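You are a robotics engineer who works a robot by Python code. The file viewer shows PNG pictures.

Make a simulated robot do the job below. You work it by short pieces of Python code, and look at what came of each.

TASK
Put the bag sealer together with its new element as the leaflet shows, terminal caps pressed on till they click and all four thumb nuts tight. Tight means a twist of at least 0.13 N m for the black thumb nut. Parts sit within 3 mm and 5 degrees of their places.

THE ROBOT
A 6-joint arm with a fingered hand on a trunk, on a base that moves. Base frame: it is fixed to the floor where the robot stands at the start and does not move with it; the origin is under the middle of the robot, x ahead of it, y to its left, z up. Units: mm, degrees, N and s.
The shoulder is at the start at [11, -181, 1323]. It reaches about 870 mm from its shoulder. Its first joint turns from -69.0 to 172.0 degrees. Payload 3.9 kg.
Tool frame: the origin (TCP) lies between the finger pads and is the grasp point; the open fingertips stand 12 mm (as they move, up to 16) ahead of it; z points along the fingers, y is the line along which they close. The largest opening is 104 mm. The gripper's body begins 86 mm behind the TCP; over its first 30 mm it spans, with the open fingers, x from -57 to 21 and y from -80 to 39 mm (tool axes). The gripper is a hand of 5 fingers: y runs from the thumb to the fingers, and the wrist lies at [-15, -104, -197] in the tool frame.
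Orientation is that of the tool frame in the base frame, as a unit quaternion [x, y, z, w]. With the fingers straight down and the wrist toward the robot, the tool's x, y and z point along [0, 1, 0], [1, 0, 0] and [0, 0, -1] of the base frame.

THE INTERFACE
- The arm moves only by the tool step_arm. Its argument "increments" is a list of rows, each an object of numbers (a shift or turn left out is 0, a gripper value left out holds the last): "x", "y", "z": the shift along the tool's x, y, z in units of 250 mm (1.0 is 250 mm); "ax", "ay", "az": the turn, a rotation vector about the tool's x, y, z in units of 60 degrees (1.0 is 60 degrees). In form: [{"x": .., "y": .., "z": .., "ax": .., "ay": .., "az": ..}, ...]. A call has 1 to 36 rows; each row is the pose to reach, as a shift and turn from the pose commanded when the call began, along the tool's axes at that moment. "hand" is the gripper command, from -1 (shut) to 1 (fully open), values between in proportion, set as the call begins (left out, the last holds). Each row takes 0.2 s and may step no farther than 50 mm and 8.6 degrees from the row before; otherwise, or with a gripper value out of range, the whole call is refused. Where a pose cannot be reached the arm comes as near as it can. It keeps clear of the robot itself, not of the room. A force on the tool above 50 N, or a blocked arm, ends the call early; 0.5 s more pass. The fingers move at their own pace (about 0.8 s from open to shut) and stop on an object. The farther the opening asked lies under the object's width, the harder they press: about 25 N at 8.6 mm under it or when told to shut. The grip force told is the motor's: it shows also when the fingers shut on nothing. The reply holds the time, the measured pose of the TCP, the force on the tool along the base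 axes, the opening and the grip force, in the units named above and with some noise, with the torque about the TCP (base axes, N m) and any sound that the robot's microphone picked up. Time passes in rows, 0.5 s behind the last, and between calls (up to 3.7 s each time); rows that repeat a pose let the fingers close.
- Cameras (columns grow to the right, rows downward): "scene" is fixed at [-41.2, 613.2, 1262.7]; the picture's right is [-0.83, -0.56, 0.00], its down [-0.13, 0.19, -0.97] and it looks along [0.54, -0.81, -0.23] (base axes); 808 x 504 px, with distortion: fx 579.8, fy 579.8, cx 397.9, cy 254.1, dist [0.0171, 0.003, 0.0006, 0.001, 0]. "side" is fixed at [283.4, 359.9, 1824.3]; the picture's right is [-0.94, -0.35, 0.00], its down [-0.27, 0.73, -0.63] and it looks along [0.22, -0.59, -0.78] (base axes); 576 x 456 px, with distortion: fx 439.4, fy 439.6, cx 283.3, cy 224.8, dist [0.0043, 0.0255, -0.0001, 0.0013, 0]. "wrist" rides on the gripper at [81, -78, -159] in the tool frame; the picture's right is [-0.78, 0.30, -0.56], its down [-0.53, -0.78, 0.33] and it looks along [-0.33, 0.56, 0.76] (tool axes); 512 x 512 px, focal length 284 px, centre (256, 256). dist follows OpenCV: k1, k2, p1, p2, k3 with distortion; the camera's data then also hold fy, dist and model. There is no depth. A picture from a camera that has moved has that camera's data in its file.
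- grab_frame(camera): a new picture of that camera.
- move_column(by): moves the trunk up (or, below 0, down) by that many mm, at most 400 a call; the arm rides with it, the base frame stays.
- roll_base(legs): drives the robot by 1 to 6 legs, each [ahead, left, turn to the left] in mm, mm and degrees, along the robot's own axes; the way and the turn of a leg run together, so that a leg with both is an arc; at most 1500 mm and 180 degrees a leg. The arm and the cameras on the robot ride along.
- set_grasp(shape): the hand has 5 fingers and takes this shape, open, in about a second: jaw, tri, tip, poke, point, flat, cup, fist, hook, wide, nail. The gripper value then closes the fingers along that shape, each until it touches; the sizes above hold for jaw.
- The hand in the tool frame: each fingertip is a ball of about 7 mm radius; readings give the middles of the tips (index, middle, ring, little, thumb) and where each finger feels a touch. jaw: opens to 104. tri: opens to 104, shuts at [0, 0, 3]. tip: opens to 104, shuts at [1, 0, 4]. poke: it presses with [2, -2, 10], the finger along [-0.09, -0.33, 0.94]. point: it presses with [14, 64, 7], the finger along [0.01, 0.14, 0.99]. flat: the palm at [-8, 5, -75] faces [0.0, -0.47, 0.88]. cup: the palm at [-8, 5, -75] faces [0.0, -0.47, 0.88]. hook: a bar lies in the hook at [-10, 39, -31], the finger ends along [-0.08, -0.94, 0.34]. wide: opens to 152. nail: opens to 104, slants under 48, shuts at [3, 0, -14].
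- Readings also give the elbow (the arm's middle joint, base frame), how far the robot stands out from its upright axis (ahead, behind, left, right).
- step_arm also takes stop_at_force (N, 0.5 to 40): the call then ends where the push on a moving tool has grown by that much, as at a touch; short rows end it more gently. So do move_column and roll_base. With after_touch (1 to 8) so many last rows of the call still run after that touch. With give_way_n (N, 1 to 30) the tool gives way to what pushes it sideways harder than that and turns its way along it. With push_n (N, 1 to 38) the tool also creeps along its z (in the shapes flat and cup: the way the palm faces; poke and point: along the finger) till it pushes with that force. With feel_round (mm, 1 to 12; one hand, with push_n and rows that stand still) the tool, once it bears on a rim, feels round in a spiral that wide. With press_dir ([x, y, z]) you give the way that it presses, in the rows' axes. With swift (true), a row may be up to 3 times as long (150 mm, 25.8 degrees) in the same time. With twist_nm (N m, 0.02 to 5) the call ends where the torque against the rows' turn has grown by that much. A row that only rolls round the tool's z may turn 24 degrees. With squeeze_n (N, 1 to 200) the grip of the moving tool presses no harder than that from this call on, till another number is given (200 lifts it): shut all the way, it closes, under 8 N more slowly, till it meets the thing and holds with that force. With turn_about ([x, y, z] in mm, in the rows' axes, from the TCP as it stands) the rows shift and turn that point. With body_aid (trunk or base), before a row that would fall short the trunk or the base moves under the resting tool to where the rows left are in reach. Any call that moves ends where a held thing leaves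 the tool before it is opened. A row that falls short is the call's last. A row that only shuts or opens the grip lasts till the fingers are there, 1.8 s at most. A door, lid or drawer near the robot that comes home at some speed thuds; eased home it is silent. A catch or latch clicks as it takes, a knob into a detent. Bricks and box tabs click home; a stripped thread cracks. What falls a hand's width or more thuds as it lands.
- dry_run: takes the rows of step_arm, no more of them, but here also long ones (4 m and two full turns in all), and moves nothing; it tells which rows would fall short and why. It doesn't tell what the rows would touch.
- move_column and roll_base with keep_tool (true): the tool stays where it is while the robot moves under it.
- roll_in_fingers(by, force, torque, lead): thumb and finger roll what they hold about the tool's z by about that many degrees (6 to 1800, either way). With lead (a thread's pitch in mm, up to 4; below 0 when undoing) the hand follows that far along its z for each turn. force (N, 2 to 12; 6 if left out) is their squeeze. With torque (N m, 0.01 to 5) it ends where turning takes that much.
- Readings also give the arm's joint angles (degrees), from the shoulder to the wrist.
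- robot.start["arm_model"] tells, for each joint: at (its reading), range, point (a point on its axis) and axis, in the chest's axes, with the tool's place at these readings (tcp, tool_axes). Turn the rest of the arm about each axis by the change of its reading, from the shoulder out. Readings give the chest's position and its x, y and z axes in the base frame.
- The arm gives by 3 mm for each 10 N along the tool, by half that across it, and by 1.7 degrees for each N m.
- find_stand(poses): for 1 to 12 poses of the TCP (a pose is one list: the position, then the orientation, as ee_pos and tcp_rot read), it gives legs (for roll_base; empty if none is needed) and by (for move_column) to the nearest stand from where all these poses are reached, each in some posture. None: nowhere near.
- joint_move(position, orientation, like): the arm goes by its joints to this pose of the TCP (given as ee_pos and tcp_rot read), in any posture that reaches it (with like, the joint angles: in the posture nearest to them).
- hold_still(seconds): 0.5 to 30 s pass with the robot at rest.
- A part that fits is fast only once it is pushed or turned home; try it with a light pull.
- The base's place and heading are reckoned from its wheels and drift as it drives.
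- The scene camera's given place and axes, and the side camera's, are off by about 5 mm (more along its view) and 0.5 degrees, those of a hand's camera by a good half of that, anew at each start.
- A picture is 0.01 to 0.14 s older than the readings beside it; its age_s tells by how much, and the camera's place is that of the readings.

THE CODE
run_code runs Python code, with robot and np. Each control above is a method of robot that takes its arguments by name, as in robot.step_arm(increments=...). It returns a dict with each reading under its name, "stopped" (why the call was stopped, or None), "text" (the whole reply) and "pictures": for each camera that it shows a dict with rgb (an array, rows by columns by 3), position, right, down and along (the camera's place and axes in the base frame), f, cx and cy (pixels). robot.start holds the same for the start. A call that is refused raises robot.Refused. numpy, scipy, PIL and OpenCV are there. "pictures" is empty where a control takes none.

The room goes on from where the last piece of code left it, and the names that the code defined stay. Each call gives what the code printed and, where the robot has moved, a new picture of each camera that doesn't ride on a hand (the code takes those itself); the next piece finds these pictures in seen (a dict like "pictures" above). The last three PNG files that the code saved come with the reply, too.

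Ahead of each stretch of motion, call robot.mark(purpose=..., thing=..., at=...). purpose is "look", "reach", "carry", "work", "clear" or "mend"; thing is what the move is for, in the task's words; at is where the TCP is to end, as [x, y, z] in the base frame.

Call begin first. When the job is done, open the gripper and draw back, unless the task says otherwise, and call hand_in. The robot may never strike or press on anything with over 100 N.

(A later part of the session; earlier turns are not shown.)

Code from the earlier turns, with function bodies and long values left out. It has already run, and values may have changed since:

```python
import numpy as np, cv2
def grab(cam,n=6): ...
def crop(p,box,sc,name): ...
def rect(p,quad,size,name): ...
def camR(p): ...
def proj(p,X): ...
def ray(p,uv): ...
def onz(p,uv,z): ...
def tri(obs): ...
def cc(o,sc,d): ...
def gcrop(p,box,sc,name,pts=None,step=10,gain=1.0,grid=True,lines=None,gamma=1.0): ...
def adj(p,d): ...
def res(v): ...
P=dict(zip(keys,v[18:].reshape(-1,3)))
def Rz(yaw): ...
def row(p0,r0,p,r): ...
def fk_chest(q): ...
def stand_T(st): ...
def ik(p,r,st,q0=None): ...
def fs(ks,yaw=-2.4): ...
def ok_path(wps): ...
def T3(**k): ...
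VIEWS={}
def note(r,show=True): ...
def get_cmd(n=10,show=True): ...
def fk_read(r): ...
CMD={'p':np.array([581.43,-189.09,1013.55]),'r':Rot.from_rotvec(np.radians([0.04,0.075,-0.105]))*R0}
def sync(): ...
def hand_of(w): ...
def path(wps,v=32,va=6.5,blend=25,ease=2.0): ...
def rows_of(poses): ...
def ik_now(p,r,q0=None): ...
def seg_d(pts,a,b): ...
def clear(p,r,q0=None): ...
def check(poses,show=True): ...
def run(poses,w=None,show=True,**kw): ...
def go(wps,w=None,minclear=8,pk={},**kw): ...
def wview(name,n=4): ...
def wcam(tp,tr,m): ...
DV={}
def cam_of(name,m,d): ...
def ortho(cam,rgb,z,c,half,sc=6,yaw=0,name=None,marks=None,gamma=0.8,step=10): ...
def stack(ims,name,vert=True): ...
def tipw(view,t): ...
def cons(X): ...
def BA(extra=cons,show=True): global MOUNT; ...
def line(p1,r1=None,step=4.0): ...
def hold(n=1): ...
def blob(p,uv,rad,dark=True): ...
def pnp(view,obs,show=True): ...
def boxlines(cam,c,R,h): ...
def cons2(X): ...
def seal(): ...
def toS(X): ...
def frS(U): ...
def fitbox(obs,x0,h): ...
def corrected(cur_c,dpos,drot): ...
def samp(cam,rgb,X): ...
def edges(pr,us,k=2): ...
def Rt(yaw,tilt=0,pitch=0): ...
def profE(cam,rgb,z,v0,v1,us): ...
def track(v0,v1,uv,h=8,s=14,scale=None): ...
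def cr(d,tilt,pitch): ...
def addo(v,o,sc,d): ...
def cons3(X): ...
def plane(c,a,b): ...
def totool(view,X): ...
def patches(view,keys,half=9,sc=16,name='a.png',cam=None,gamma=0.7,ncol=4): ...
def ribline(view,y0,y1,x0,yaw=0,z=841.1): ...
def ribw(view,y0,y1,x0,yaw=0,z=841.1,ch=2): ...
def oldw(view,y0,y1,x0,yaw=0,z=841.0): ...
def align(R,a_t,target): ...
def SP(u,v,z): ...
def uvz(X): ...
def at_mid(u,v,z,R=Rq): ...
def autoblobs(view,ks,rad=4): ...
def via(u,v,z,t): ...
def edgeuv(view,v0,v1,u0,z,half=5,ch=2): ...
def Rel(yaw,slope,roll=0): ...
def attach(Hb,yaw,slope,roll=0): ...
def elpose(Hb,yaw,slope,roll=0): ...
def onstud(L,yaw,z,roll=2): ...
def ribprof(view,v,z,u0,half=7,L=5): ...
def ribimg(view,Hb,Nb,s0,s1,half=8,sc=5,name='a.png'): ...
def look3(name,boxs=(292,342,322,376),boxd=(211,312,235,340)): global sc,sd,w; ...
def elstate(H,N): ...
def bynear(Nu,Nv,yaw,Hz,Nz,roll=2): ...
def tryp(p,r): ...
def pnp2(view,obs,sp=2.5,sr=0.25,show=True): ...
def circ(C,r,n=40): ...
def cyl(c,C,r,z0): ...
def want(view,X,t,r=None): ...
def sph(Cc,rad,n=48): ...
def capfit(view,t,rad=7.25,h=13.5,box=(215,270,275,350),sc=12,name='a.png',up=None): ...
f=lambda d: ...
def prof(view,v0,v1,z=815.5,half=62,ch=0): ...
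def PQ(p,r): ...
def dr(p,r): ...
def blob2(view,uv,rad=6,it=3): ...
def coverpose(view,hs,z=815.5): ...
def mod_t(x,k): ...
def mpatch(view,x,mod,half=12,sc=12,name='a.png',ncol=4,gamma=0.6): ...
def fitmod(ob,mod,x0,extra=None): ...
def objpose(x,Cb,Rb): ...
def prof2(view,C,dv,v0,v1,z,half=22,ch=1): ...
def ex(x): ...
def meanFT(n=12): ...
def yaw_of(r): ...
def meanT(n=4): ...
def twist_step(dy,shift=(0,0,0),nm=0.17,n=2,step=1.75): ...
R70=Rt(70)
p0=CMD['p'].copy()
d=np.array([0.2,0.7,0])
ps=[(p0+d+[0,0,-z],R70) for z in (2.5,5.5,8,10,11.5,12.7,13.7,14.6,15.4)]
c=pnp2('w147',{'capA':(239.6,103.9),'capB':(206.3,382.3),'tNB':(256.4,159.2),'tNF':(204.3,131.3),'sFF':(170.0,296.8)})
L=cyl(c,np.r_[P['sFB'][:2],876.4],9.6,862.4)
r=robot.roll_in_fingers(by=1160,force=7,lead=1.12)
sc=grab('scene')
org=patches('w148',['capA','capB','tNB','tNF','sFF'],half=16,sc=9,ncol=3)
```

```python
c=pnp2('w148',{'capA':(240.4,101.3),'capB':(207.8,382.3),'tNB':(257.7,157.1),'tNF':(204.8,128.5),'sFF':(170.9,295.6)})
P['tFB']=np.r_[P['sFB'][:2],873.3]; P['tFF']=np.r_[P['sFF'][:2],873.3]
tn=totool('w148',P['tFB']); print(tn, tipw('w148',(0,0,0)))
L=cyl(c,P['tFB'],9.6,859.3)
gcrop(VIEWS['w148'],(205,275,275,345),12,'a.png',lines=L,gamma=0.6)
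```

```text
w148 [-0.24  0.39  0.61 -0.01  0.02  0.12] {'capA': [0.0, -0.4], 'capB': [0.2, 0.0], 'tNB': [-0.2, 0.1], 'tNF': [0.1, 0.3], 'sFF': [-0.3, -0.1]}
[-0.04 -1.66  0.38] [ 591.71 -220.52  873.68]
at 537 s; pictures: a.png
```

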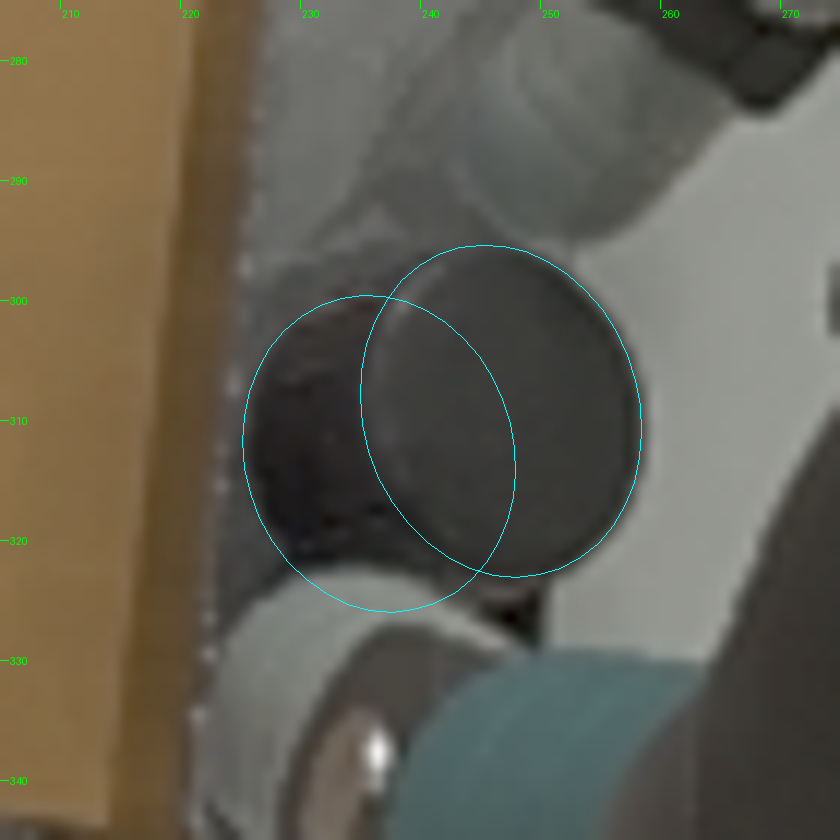

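```python
tg=CMD['p']+R70.apply([-0.1,-0.9,0.6])
robot.mark(purpose='work',thing='thumb nut',at=tg.tolist())
r=run([(tg,R70)]*5,hand=-1,squeeze_n=25); print(r['fingertips'], R70.inv().apply(r['mean force']))
wview('w149')
capfit('w149',(0.3,0,-0.3),rad=9.6,h=14,box=(195,265,285,355),sc=10,name='a.png')
```

```text
t 538.8 pos [590.1, -219.1, 870.9] F [-1.5, 3.7, 0.4] T [0.11, 0.03, 0.02] w 10.0 g 25.4 stop None
    mean force: [-1.7, 2.9, 0.13]
    touch: [[-1.3, 8.3, 4.1], -, -, -, [-1.0, -11.3, 1.3]]
    joints allow a turn about the tool's z of: [180.0, -10.0]
[[0.6, 12.2, 3.6], [-9.3, -3.4, -54.1], [-25.6, -6.3, -63.0], [-35.9, -7.0, -69.4], [-0.1, -15.2, 3.1]] [ 2.59  2.14 -0.13]
at 539 s; pictures: scene, side, a.png
```

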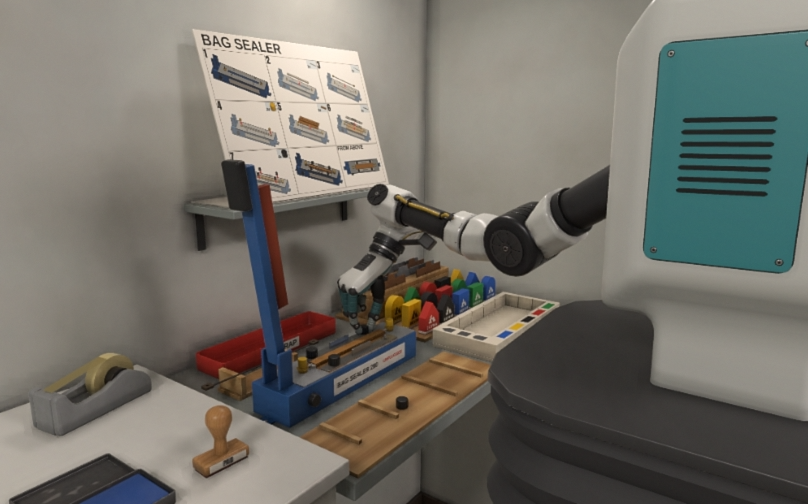

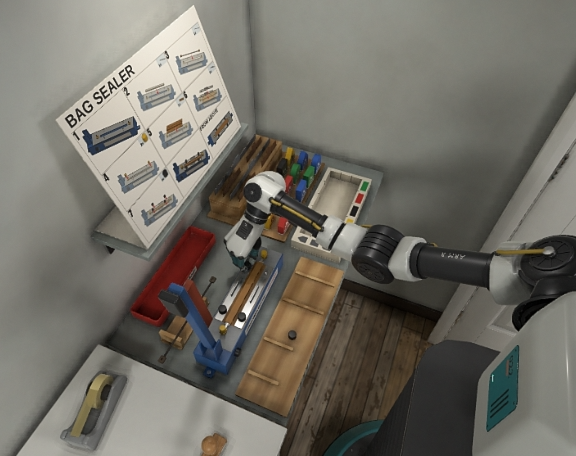

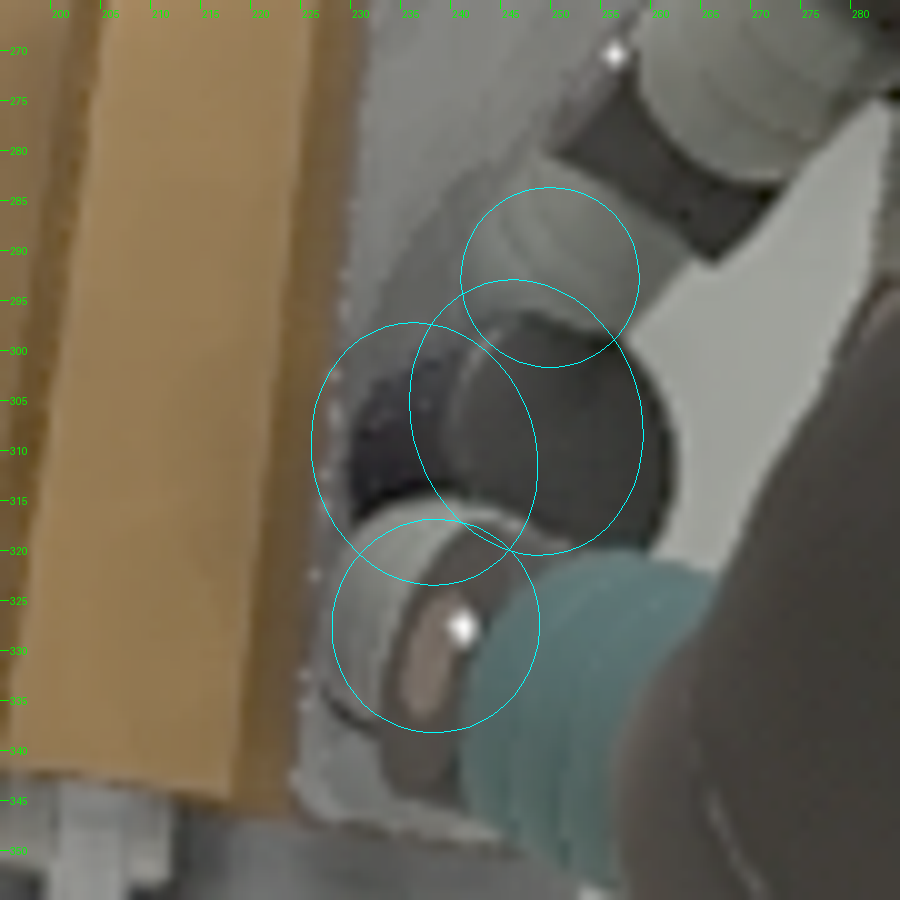

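```python
tg=CMD['p']+R70.apply([-0.2,0,-0.3])
r=run([(tg,R70)]*2,w=25); print(r['fingertips'])
wview('w150')
capfit('w150',(0.3,0,-0.3),rad=9.6,h=14,box=(195,265,285,355),sc=10,name='a.png')
```

```text
t 540.4 pos [591.3, -222.5, 871.7] F [0.9, -0.4, -0.1] T [0.02, -0.01, -0.02] w 27.1 g 0.0 stop None
    joints allow a turn about the tool's z of: [180.0, -10.0]
[[0.7, 20.2, 3.0], [-9.4, -4.7, -49.4], [-24.6, -6.0, -57.4], [-35.3, -8.3, -62.0], [-0.8, -21.3, 3.2]]
at 540 s; pictures: scene, side, a.png
```

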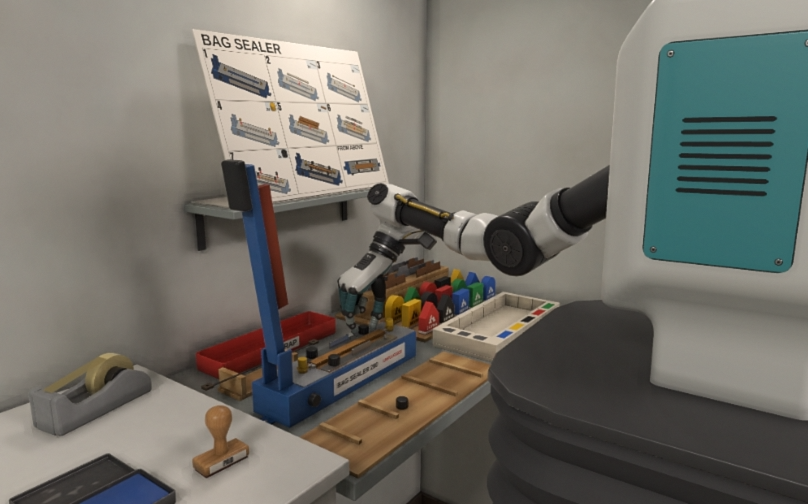

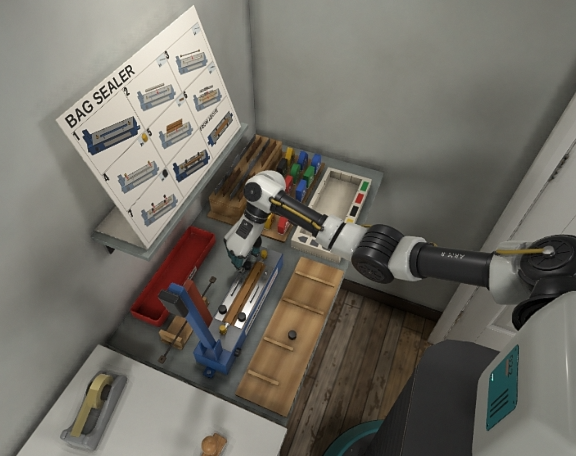

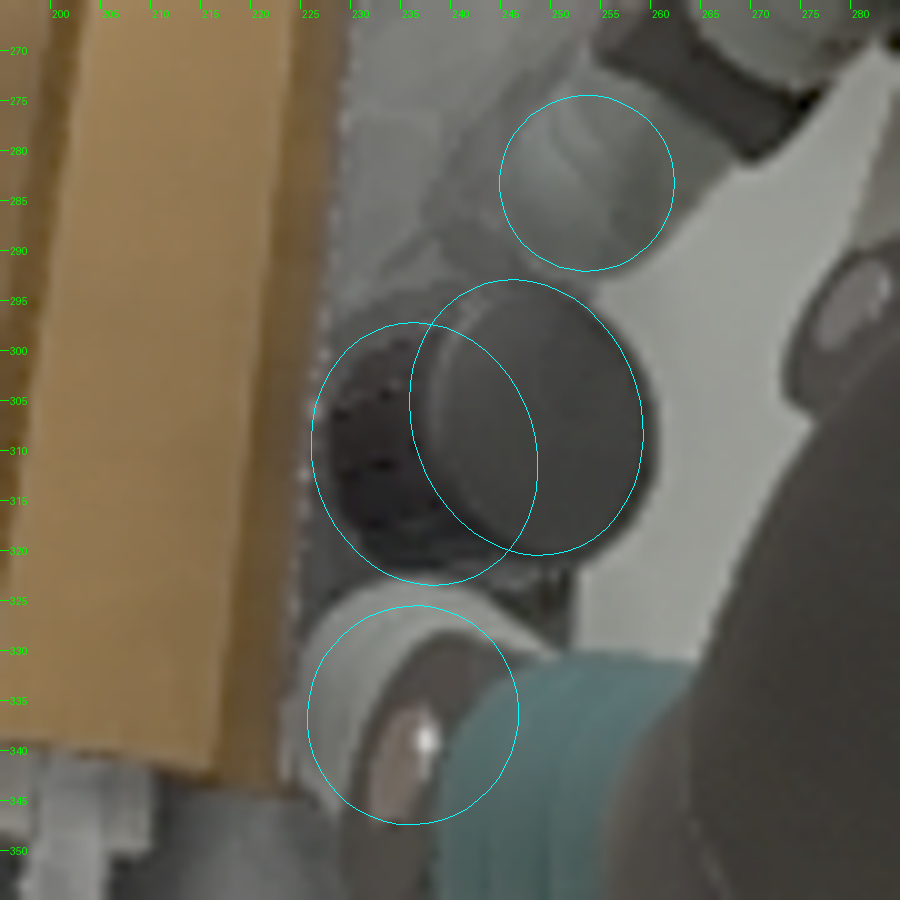

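```python
tg=CMD['p']+R70.apply([-0.6,0,-0.5])
r=run([(tg,R70)]*5,hand=-1,squeeze_n=25); print(r['fingertips'], R70.inv().apply(r['mean force']))
wview('w151')
capfit('w151',(0.3,0,-0.3),rad=9.6,h=14,box=(195,265,285,355),sc=10,name='a.png')
```

```text
t 542.3 pos [592.0, -220.6, 871.7] F [-3.8, 1.5, -1.0] T [0.0, 0.05, 0.07] w 14.1 g 25.4 stop None
    mean force: [-3.57, 1.35, -0.18]
    touch: [[-1.9, 10.6, 3.6], -, -, -, [-0.2, -9.7, 2.2]]
    joints allow a turn about the tool's z of: [180.0, -10.0]
[[0.6, 12.2, 4.1], [-7.8, -2.7, -57.5], [-24.8, -6.0, -63.8], [-36.2, -6.2, -70.2], [-0.4, -14.3, 2.2]] [3.82 0.05 0.18]
at 542 s; pictures: scene, side, a.png
```

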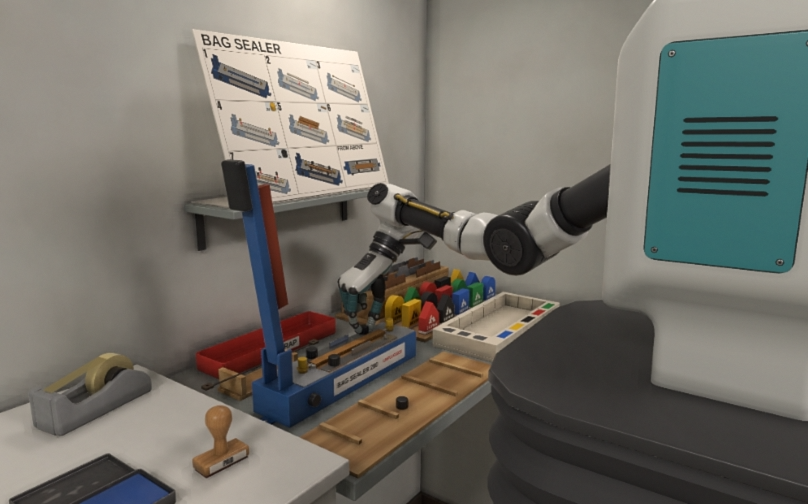

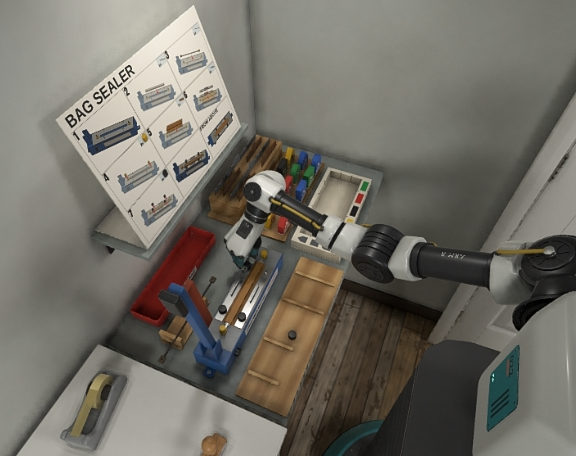

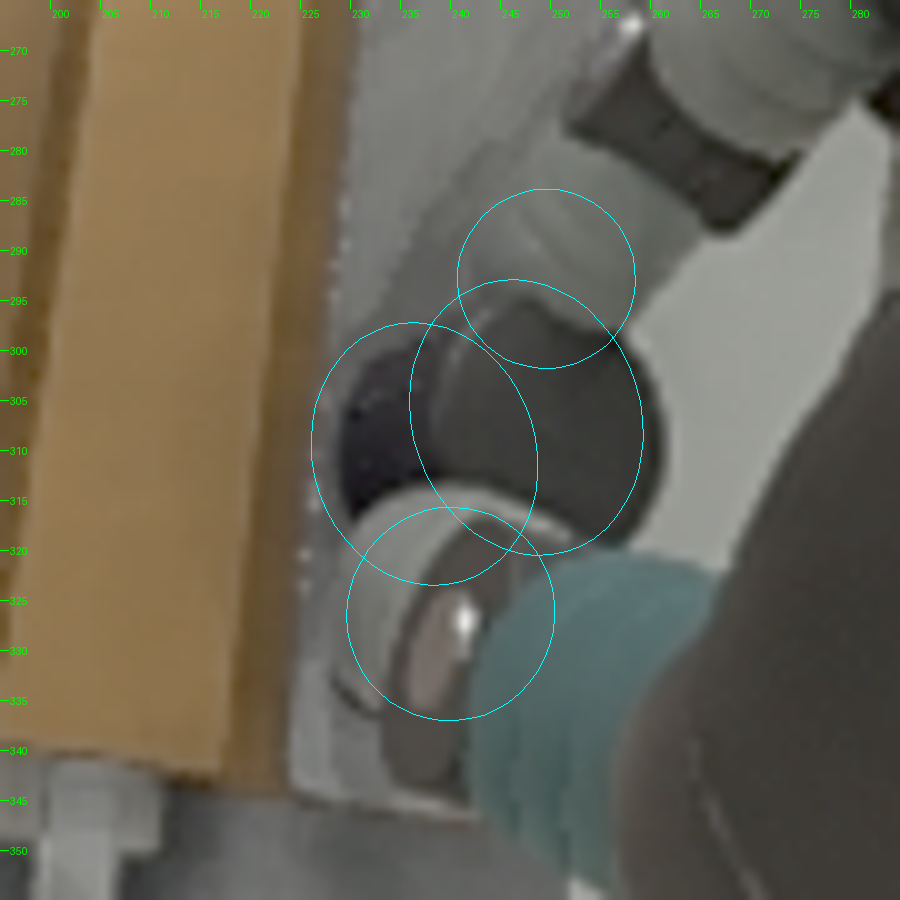

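```python
twist_step(9,shift=(-1.1,0,0),n=1)
wview('w152')
capfit('w152',(0.3,0,-0.8),rad=9.6,h=14,box=(195,265,285,355),sc=10,name='a.png')
```

```text
t 543.7 pos [592.3, -220.4, 871.5] F [-3.2, 2.8, -0.1] T [-0.01, 0.03, 0.05] w 13.5 g 25.2 stop None
    touch: [[0.7, 9.9, 2.7], -, -, -, [0.2, -9.4, 2.1]]
    joints allow a turn about the tool's z of: [170.0, -20.0]
cmd [ 593.34 -222.05  873.03] rot err [-0.08 -0.01 60.99] rms 0.4686375106573345
yaw 61.4 Tz [0.05, 0.11] 0.08 Ftool [ 3.7  0.7 -0.1] [0.6, 12.2, 4.1] [-0.4, -14.3, 2.2]
at 544 s; pictures: scene, side, a.png
```

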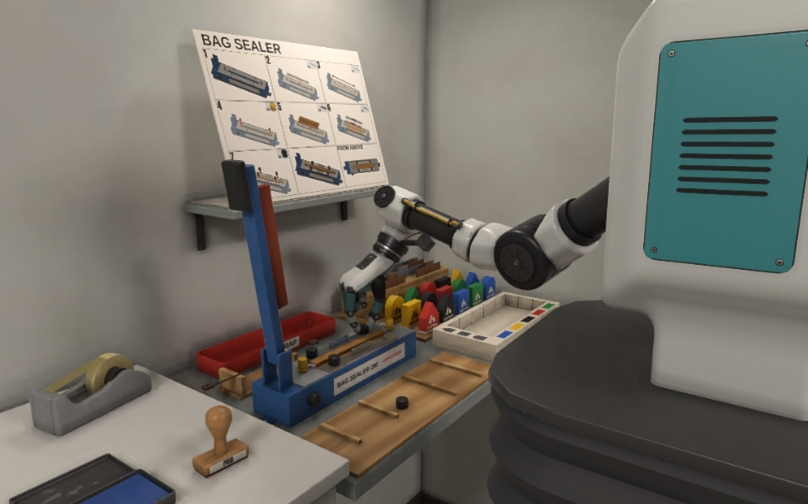

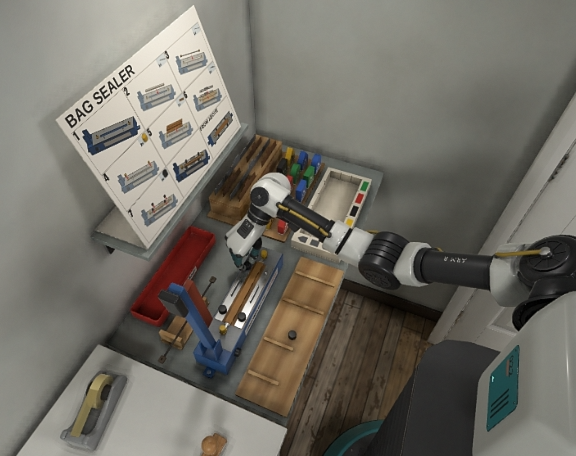

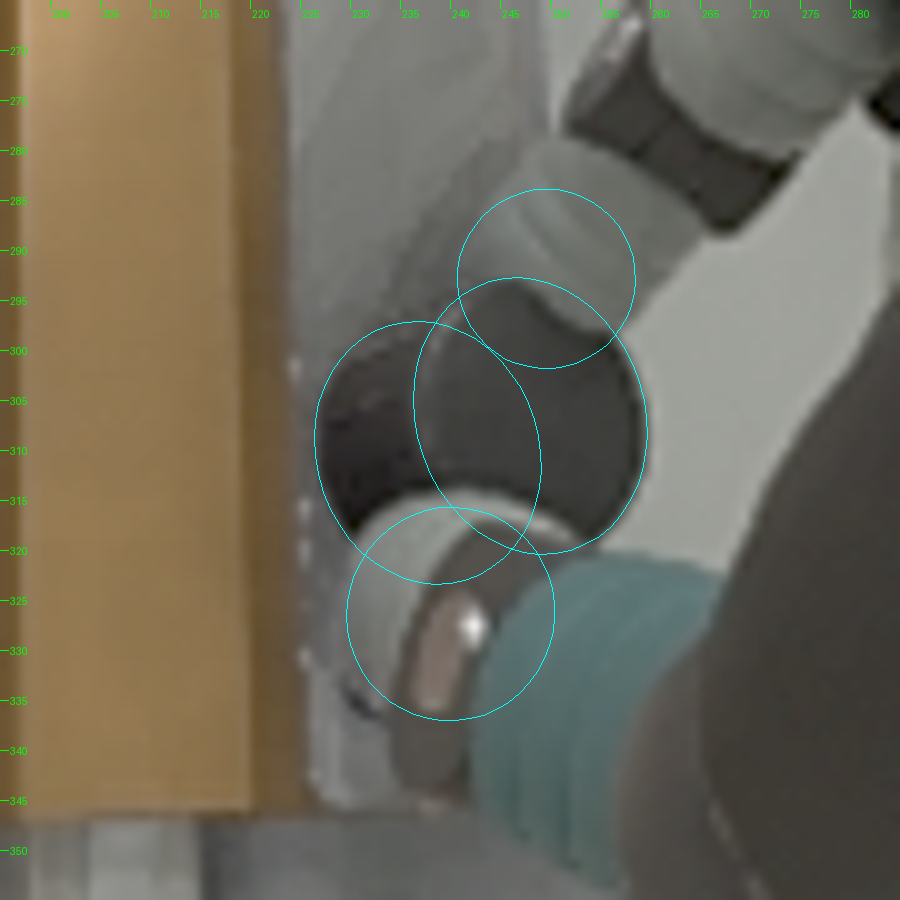

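```python
twist_step(11,shift=(0.7,0,0),nm=0.11,n=2)
wview('w153')
capfit('w153',(0.3,0,-0.8),rad=9.6,h=14,box=(195,265,285,355),sc=10,name='a.png')
```

```text
t 545.7 pos [591.2, -220.8, 871.1] F [-2.2, 0.6, 0.1] T [0.0, 0.05, 0.06] w 13.1 g 24.8 stop None
    touch: [[1.8, 10.0, 2.8], -, -, -, [-1.7, -9.0, 1.6]]
    joints allow a turn about the tool's z of: [160.0, -30.0]
cmd [ 592.65 -221.77  872.88] rot err [ 0.06 -0.03 50.01] rms 0.4298286638705002
yaw 50.4 Tz [0.06, 0.11, 0.11] 0.093 Ftool [ 1.3 -2.1  0.1] [0.6, 12.2, 4.1] [-3.6, -13.6, 2.1]
at 547 s; pictures: scene, side, a.png
```

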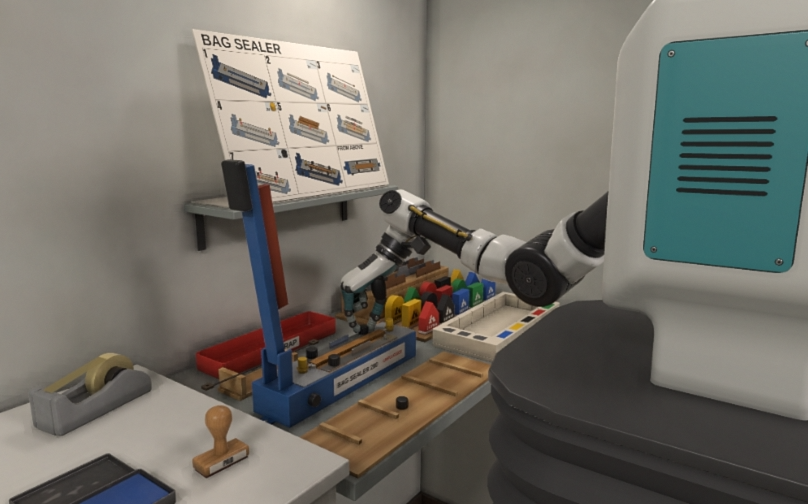

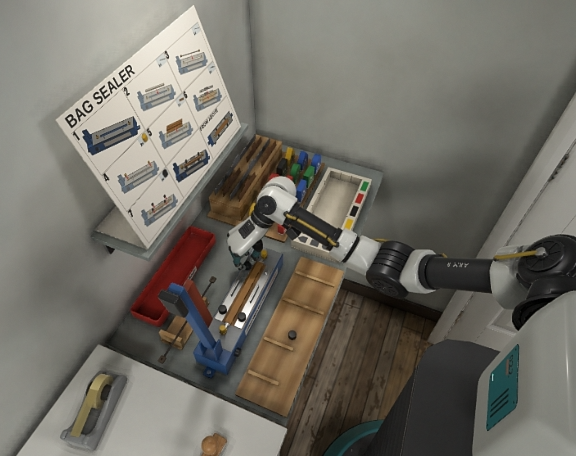

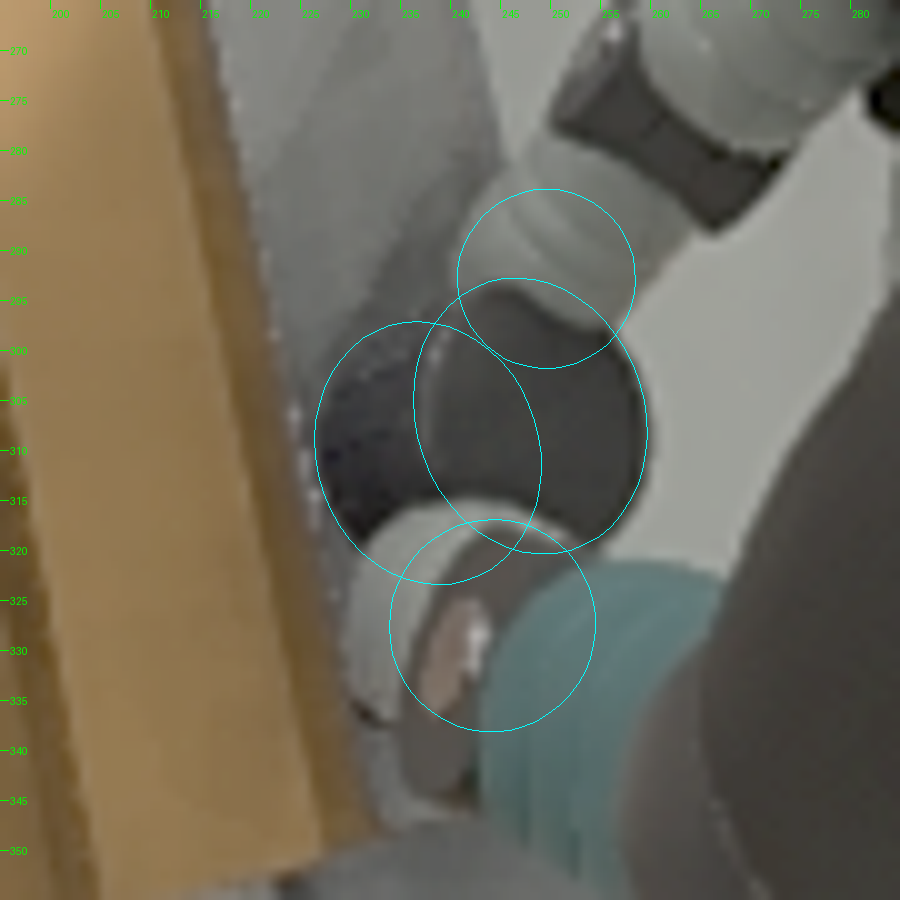

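```python
twist_step(12,shift=(0.1,-0.4,-0.2),nm=0.09,n=2)
wview('w154')
capfit('w154',(0.3,0,-0.8),rad=9.6,h=14,box=(195,265,285,355),sc=10,name='a.png')
```

```text
t 548.4 pos [592.6, -219.9, 871.1] F [-1.8, 1.6, -0.5] T [-0.06, 0.07, 0.16] w 13.3 g 24.8 stop stopped in row 7: the torque grew by the amount asked; the commanded pose is now the measured one
    touch: [[0.5, 8.9, 2.6], -, -, -, [2.5, -12.3, 2.6]]
    joints allow a turn about the tool's z of: [150.0, -30.0]
    stopped in row 7: the torque grew by the amount asked; the commanded pose is now the measured one
cmd [ 591.83 -220.75  870.93] rot err [ 0.29  0.11 42.17] rms 0.412601160190962
yaw 42.7 Tz [0.16, 0.18, 0.17] 0.17 Ftool [ 1.6 -0.8 -0. ] [0.6, 11.9, 2.8] [0.6, -13.7, 3.1]
at 549 s; pictures: scene, side, a.png
```

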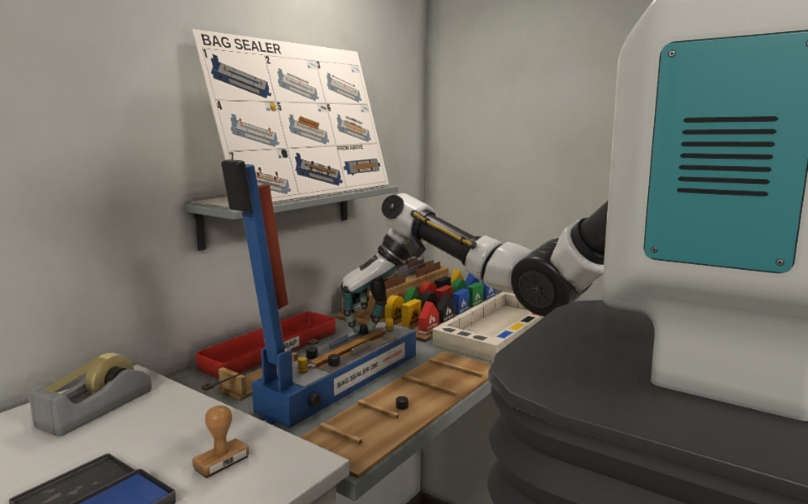

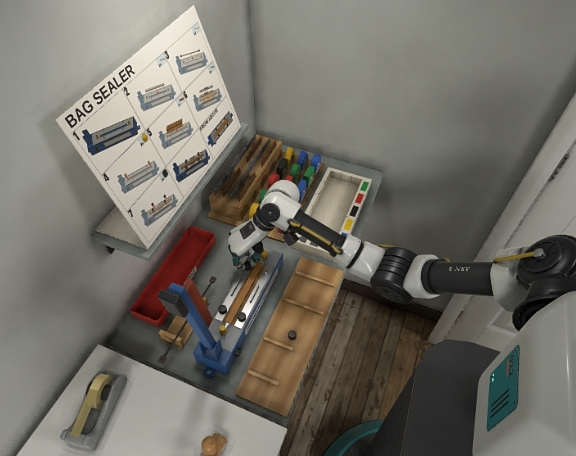

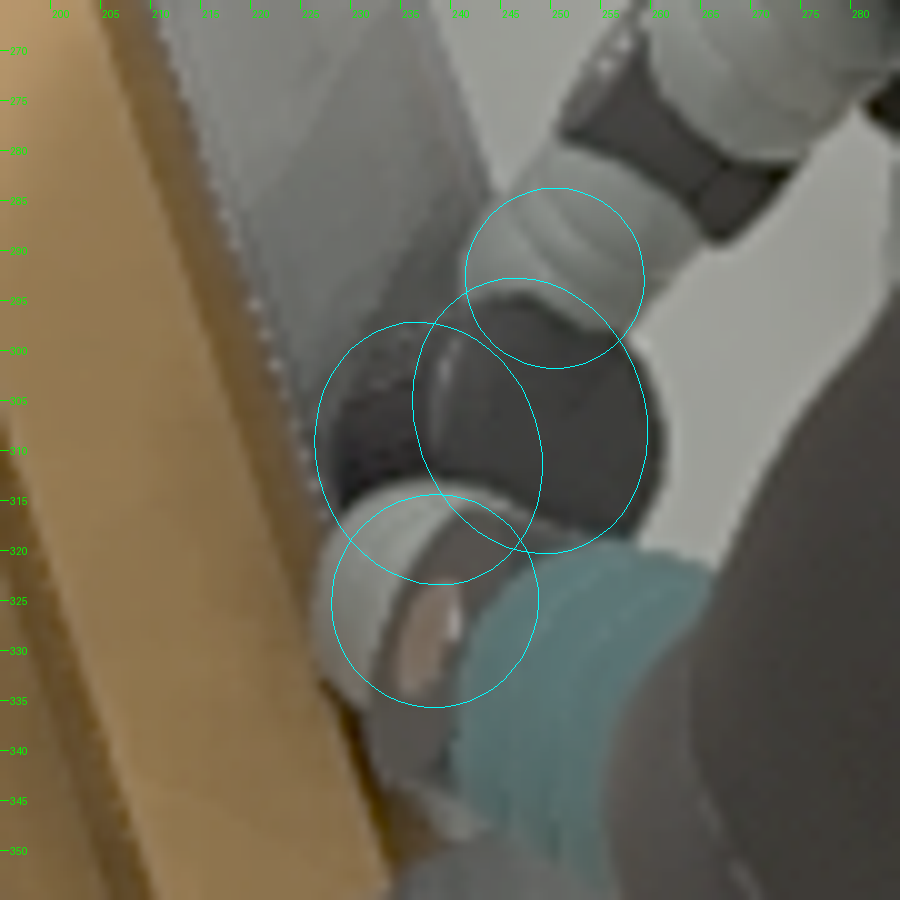

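```python
for i in range(3):
    q=robot.hold_still(seconds=0.5); print(q['touch'],q['torque'],q['mean force'])
```

```text
[[0.1, 8.7, 2.0], None, None, None, [1.9, -11.6, 2.6]] [-0.02, 0.03, 0.18] [-1.48, 0.52, 0.0]
[[0.7, 8.7, 1.1], None, None, None, [2.1, -11.8, 2.2]] [-0.04, 0.05, 0.16] [-1.74, 0.5, -0.06]
[[0.7, 9.5, 1.8], None, None, None, [1.6, -12.2, 3.1]] [-0.03, 0.04, 0.16] [-1.94, 0.88, 0.01]
at 551 s; pictures: scene, side
```

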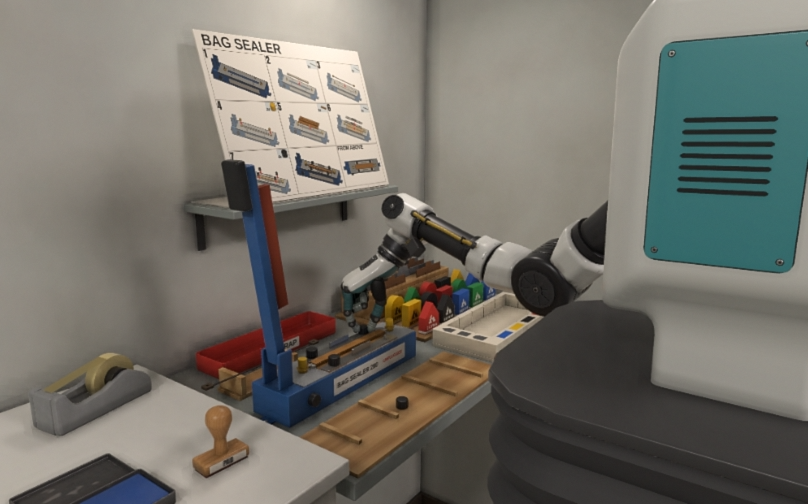

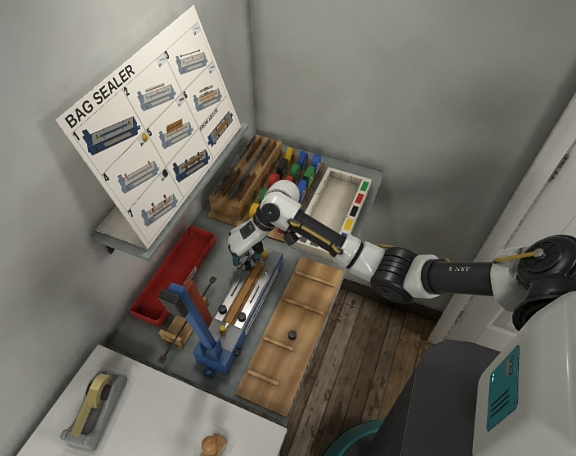

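```python
R74=Rt(74); tg=np.array([592.7,-222.1,873.6]); p0=CMD['p'].copy()
ps=[(p0+[0.6,-0.5,1.8],Rt(47)),(tg+[0,0,0.5],Rt(54)),(tg+[0,0,0.5],Rt(61)),(tg,Rt(68)),(tg,Rt(72.5)),(tg,R74)]
w,tx=check(ps); assert 'every row' in tx
robot.mark(purpose='mend',thing='thumb nut',at=tg.tolist())
r=run(ps,w=24); print(r['fingertips'])
wview('w155'); DV['w155']=np.r_[np.array(r['ee_pos'])-CMD['p']+[0,-0.9,0.4],0,0,0.15]
capfit('w155',(0.3,0,-0.3),rad=9.6,h=14,box=(195,265,285,355),sc=10,name='c.png')
org=patches('w155',['capA','capB','tNB','tNF','sFF'],half=16,sc=9,ncol=3); print(org)
```

```text
6 rows {'lever': ('kn', 170), 'shelf': ('hous', 70)} q [ 55.  15.   0.  41.  46. -92. -83.] elbow [ 288. -210. 1108.] every row is in reach
t 552.6 pos [593.3, -222.3, 874.5] F [-0.1, -0.2, -0.1] T [0.01, 0.0, -0.02] w 25.4 g 0.0 stop None
    joints allow a turn about the tool's z of: [180.0, 0.0]
[[-0.1, 20.4, 4.3], [-8.4, -3.8, -48.2], [-24.9, -6.6, -58.1], [-36.2, -8.5, -62.4], [0.0, -20.9, 2.7]]
{'capA': (235, 90), 'capB': (184, 357), 'tNB': (248, 144), 'tNF': (198, 114), 'sFF': (154, 270)}
at 553 s; pictures: scene, side, c.png, a.png
```

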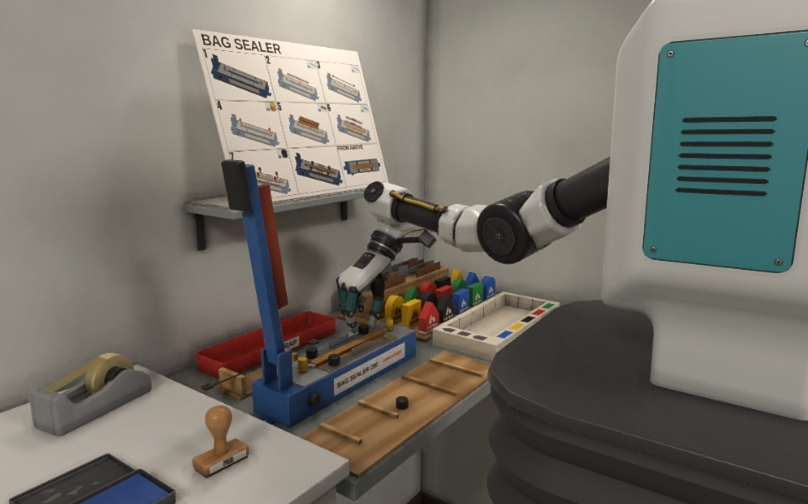

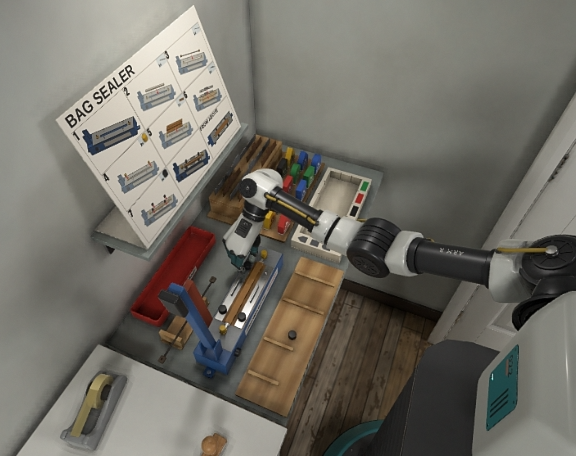

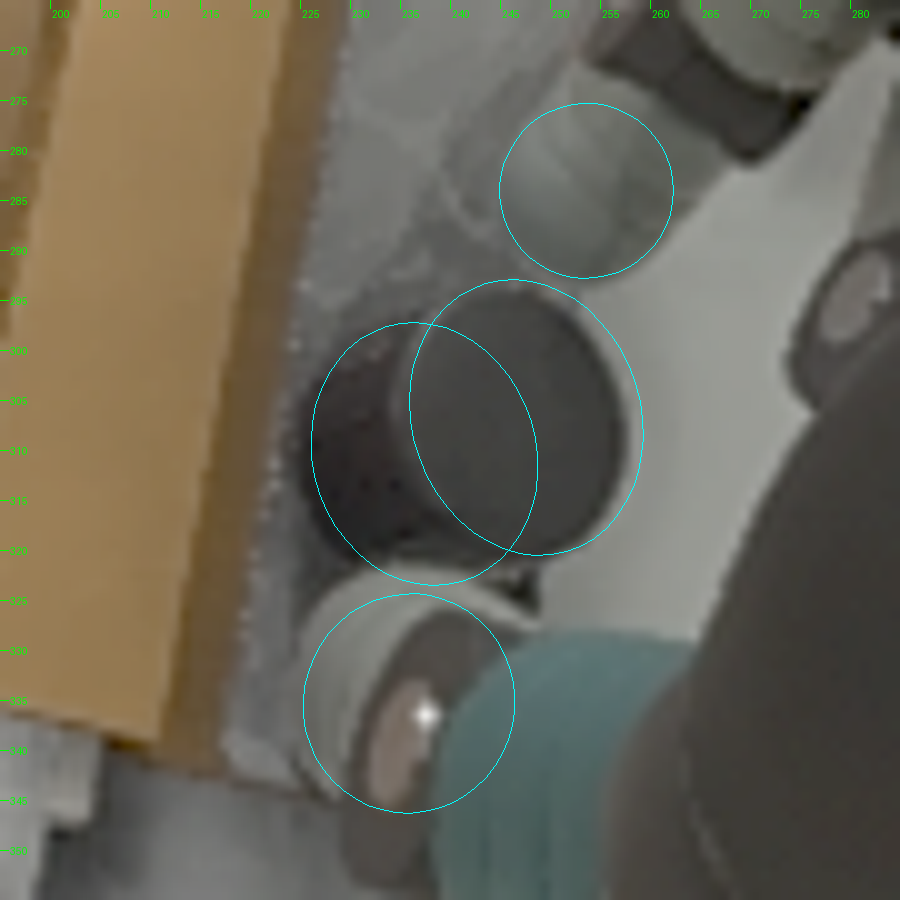

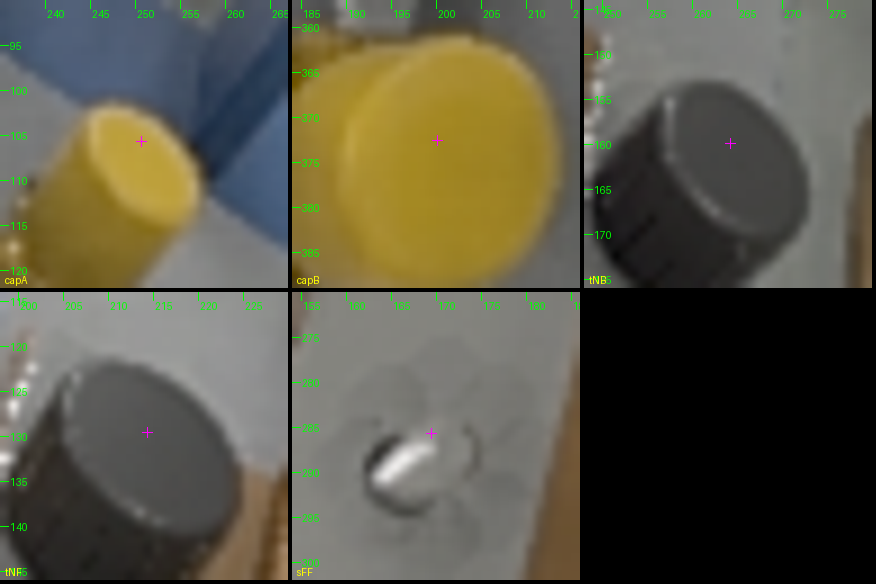

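```python
c=pnp2('w155',{'capA':(251.1,108.2),'capB':(201.7,375.2),'tNB':(264.8,161.7),'tNF':(214.9,131.4),'sFF':(171.2,287.8)})
tn=totool('w155',P['tFB']); print(tn, tipw('w155',(0,0,0)), proj(c,P['tFB']))
L=cyl(c,P['tFB'],9.6,859.3)
gcrop(VIEWS['w155'],(205,275,275,345),12,'a.png',lines=L,gamma=0.6)
```

```text
w155 [-0.55  0.06  1.34  0.2  -0.03  0.11] {'capA': [0.0, -0.6], 'capB': [0.1, -0.2], 'tNB': [0.0, 0.1], 'tNF': [0.1, 0.2], 'sFF': [-0.4, 0.2]}
[ 0.92 -0.33  1.64] [ 592.15 -222.04  874.94] [[245.6  307.05]]
at 553 s; pictures: a.png
```

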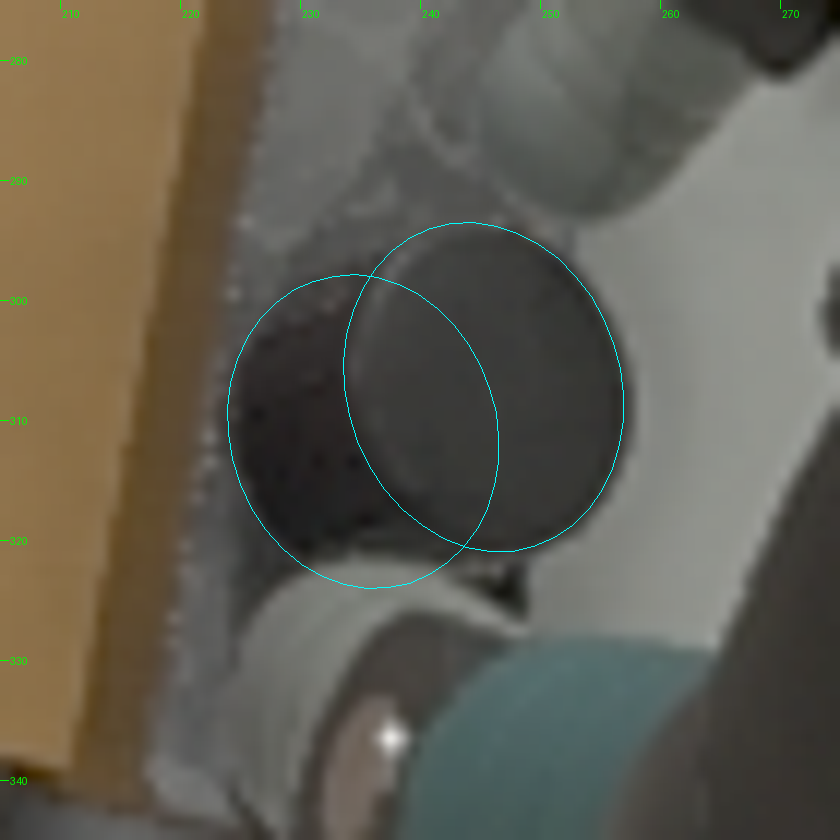

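```python
tg=CMD['p']+R74.apply([-0.2,0,0.7])
robot.mark(purpose='work',thing='thumb nut',at=tg.tolist())
r=run([(tg,R74)]*5,hand=-1,squeeze_n=25); print(r['fingertips'], R74.inv().apply(r['mean force']))
wview('w156')
capfit('w156',(0.3,0,0),rad=9.6,h=14,box=(195,265,285,355),sc=10,name='a.png')
```

```text
t 554.6 pos [590.7, -220.8, 871.2] F [-3.0, 1.8, 0.6] T [-0.03, 0.01, 0.15] w 10.6 g 24.9 stop None
    mean force: [-4.4, 1.98, -0.07]
    touch: [[0.3, 9.9, 3.9], -, -, -, [-1.5, -9.3, 1.8]]
    joints allow a turn about the tool's z of: [180.0, 0.0]
[[0.8, 13.2, 4.1], [-8.9, -2.8, -56.9], [-25.2, -5.7, -64.9], [-36.3, -5.8, -70.6], [-1.6, -13.9, 3.2]] [4.78 0.69 0.07]
at 555 s; pictures: scene, side, a.png
```

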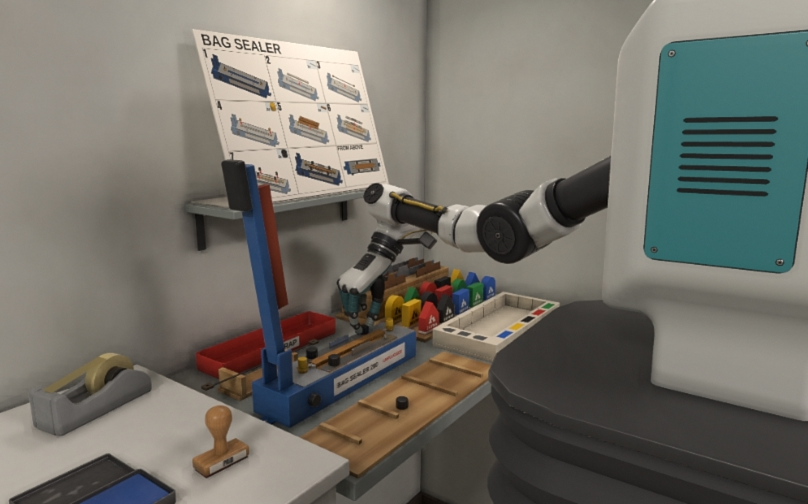

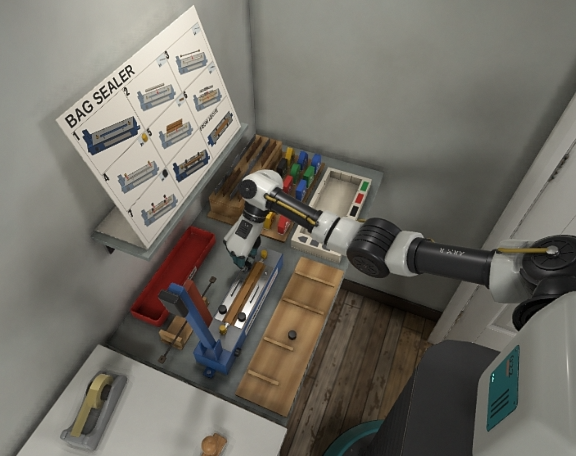

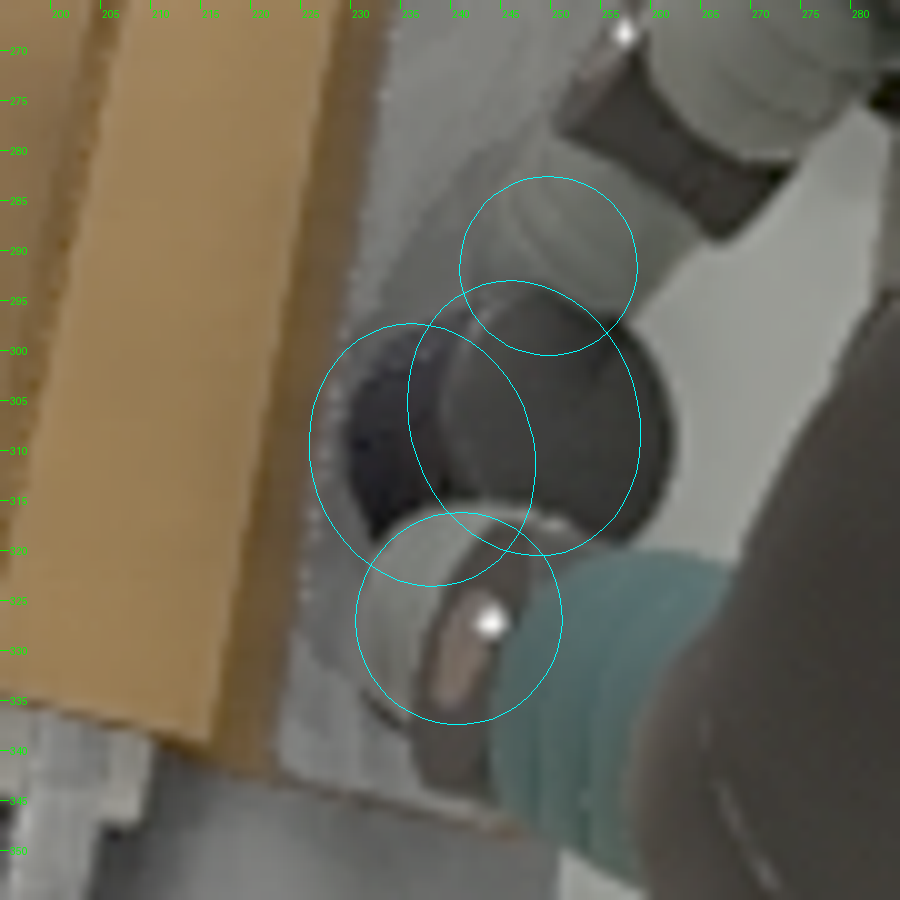

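```python
def twist_step(dy,shift=(0,0,0),nm=0.17,n=2,step=1.75):
    y0=np.degrees(np.arctan2(*CMD['r'].apply([0,1,0])[[1,0]])); k=max(1,int(round(dy/step))); p=CMD['p']+CMD['r'].apply(shift)
    r=run([(p,Rt(y0-dy*(i+1)/k)) for i in range(k)],twist_nm=nm)
    rs=[robot.hold_still(seconds=0.5) for i in range(n)]
    T=np.array([q['torque'] for q in [r]+rs]); F=np.mean([q['mean force'] for q in rs],0)
    try: print('touch',np.mean([q['touch'][0] for q in [r]+rs],0).round(1),np.mean([q['touch'][4] for q in [r]+rs],0).round(1))
    except Exception as e: print('touch?',e)
    print('yaw',round(yaw_of(r),1),'Tz',T[:,2],T.mean(0).round(3),'Ftool',CMD['r'].inv().apply(F).round(1),r['fingertips'][0],r['fingertips'][4])
    return T[:,2].mean(),CMD['r'].inv().apply(F)
twist_step(6,shift=(-1.1,0,-0.4),nm=0.09,n=2)
wview('w157')
capfit('w157',(0.3,0,-0.8),rad=9.6,h=14,box=(195,265,285,355),sc=10,name='a.png')
```

```text
t 555.5 pos [590.9, -221.6, 871.1] F [-5.6, 2.7, 0.4] T [0.03, 0.01, 0.18] w 10.6 g 25.3 stop None
    touch: [[0.6, 9.6, 4.3], -, -, -, [-1.1, -8.6, 1.7]]
    joints allow a turn about the tool's z of: [180.0, -10.0]
cmd [ 594.32 -222.64  873.4 ] rot err [ 0.02 -0.07 68.  ] rms 0.5063769973805564
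touch [ 0.5 10.1  3. ] [-0.4 -8.8  2.1]
yaw 68.7 Tz [0.18 0.15 0.16] [0.03 0.01 0.16] Ftool [6.1 0.5 0. ] [0.8, 13.2, 4.1] [-0.9, -14.8, 2.9]
at 557 s; pictures: scene, side, a.png
```

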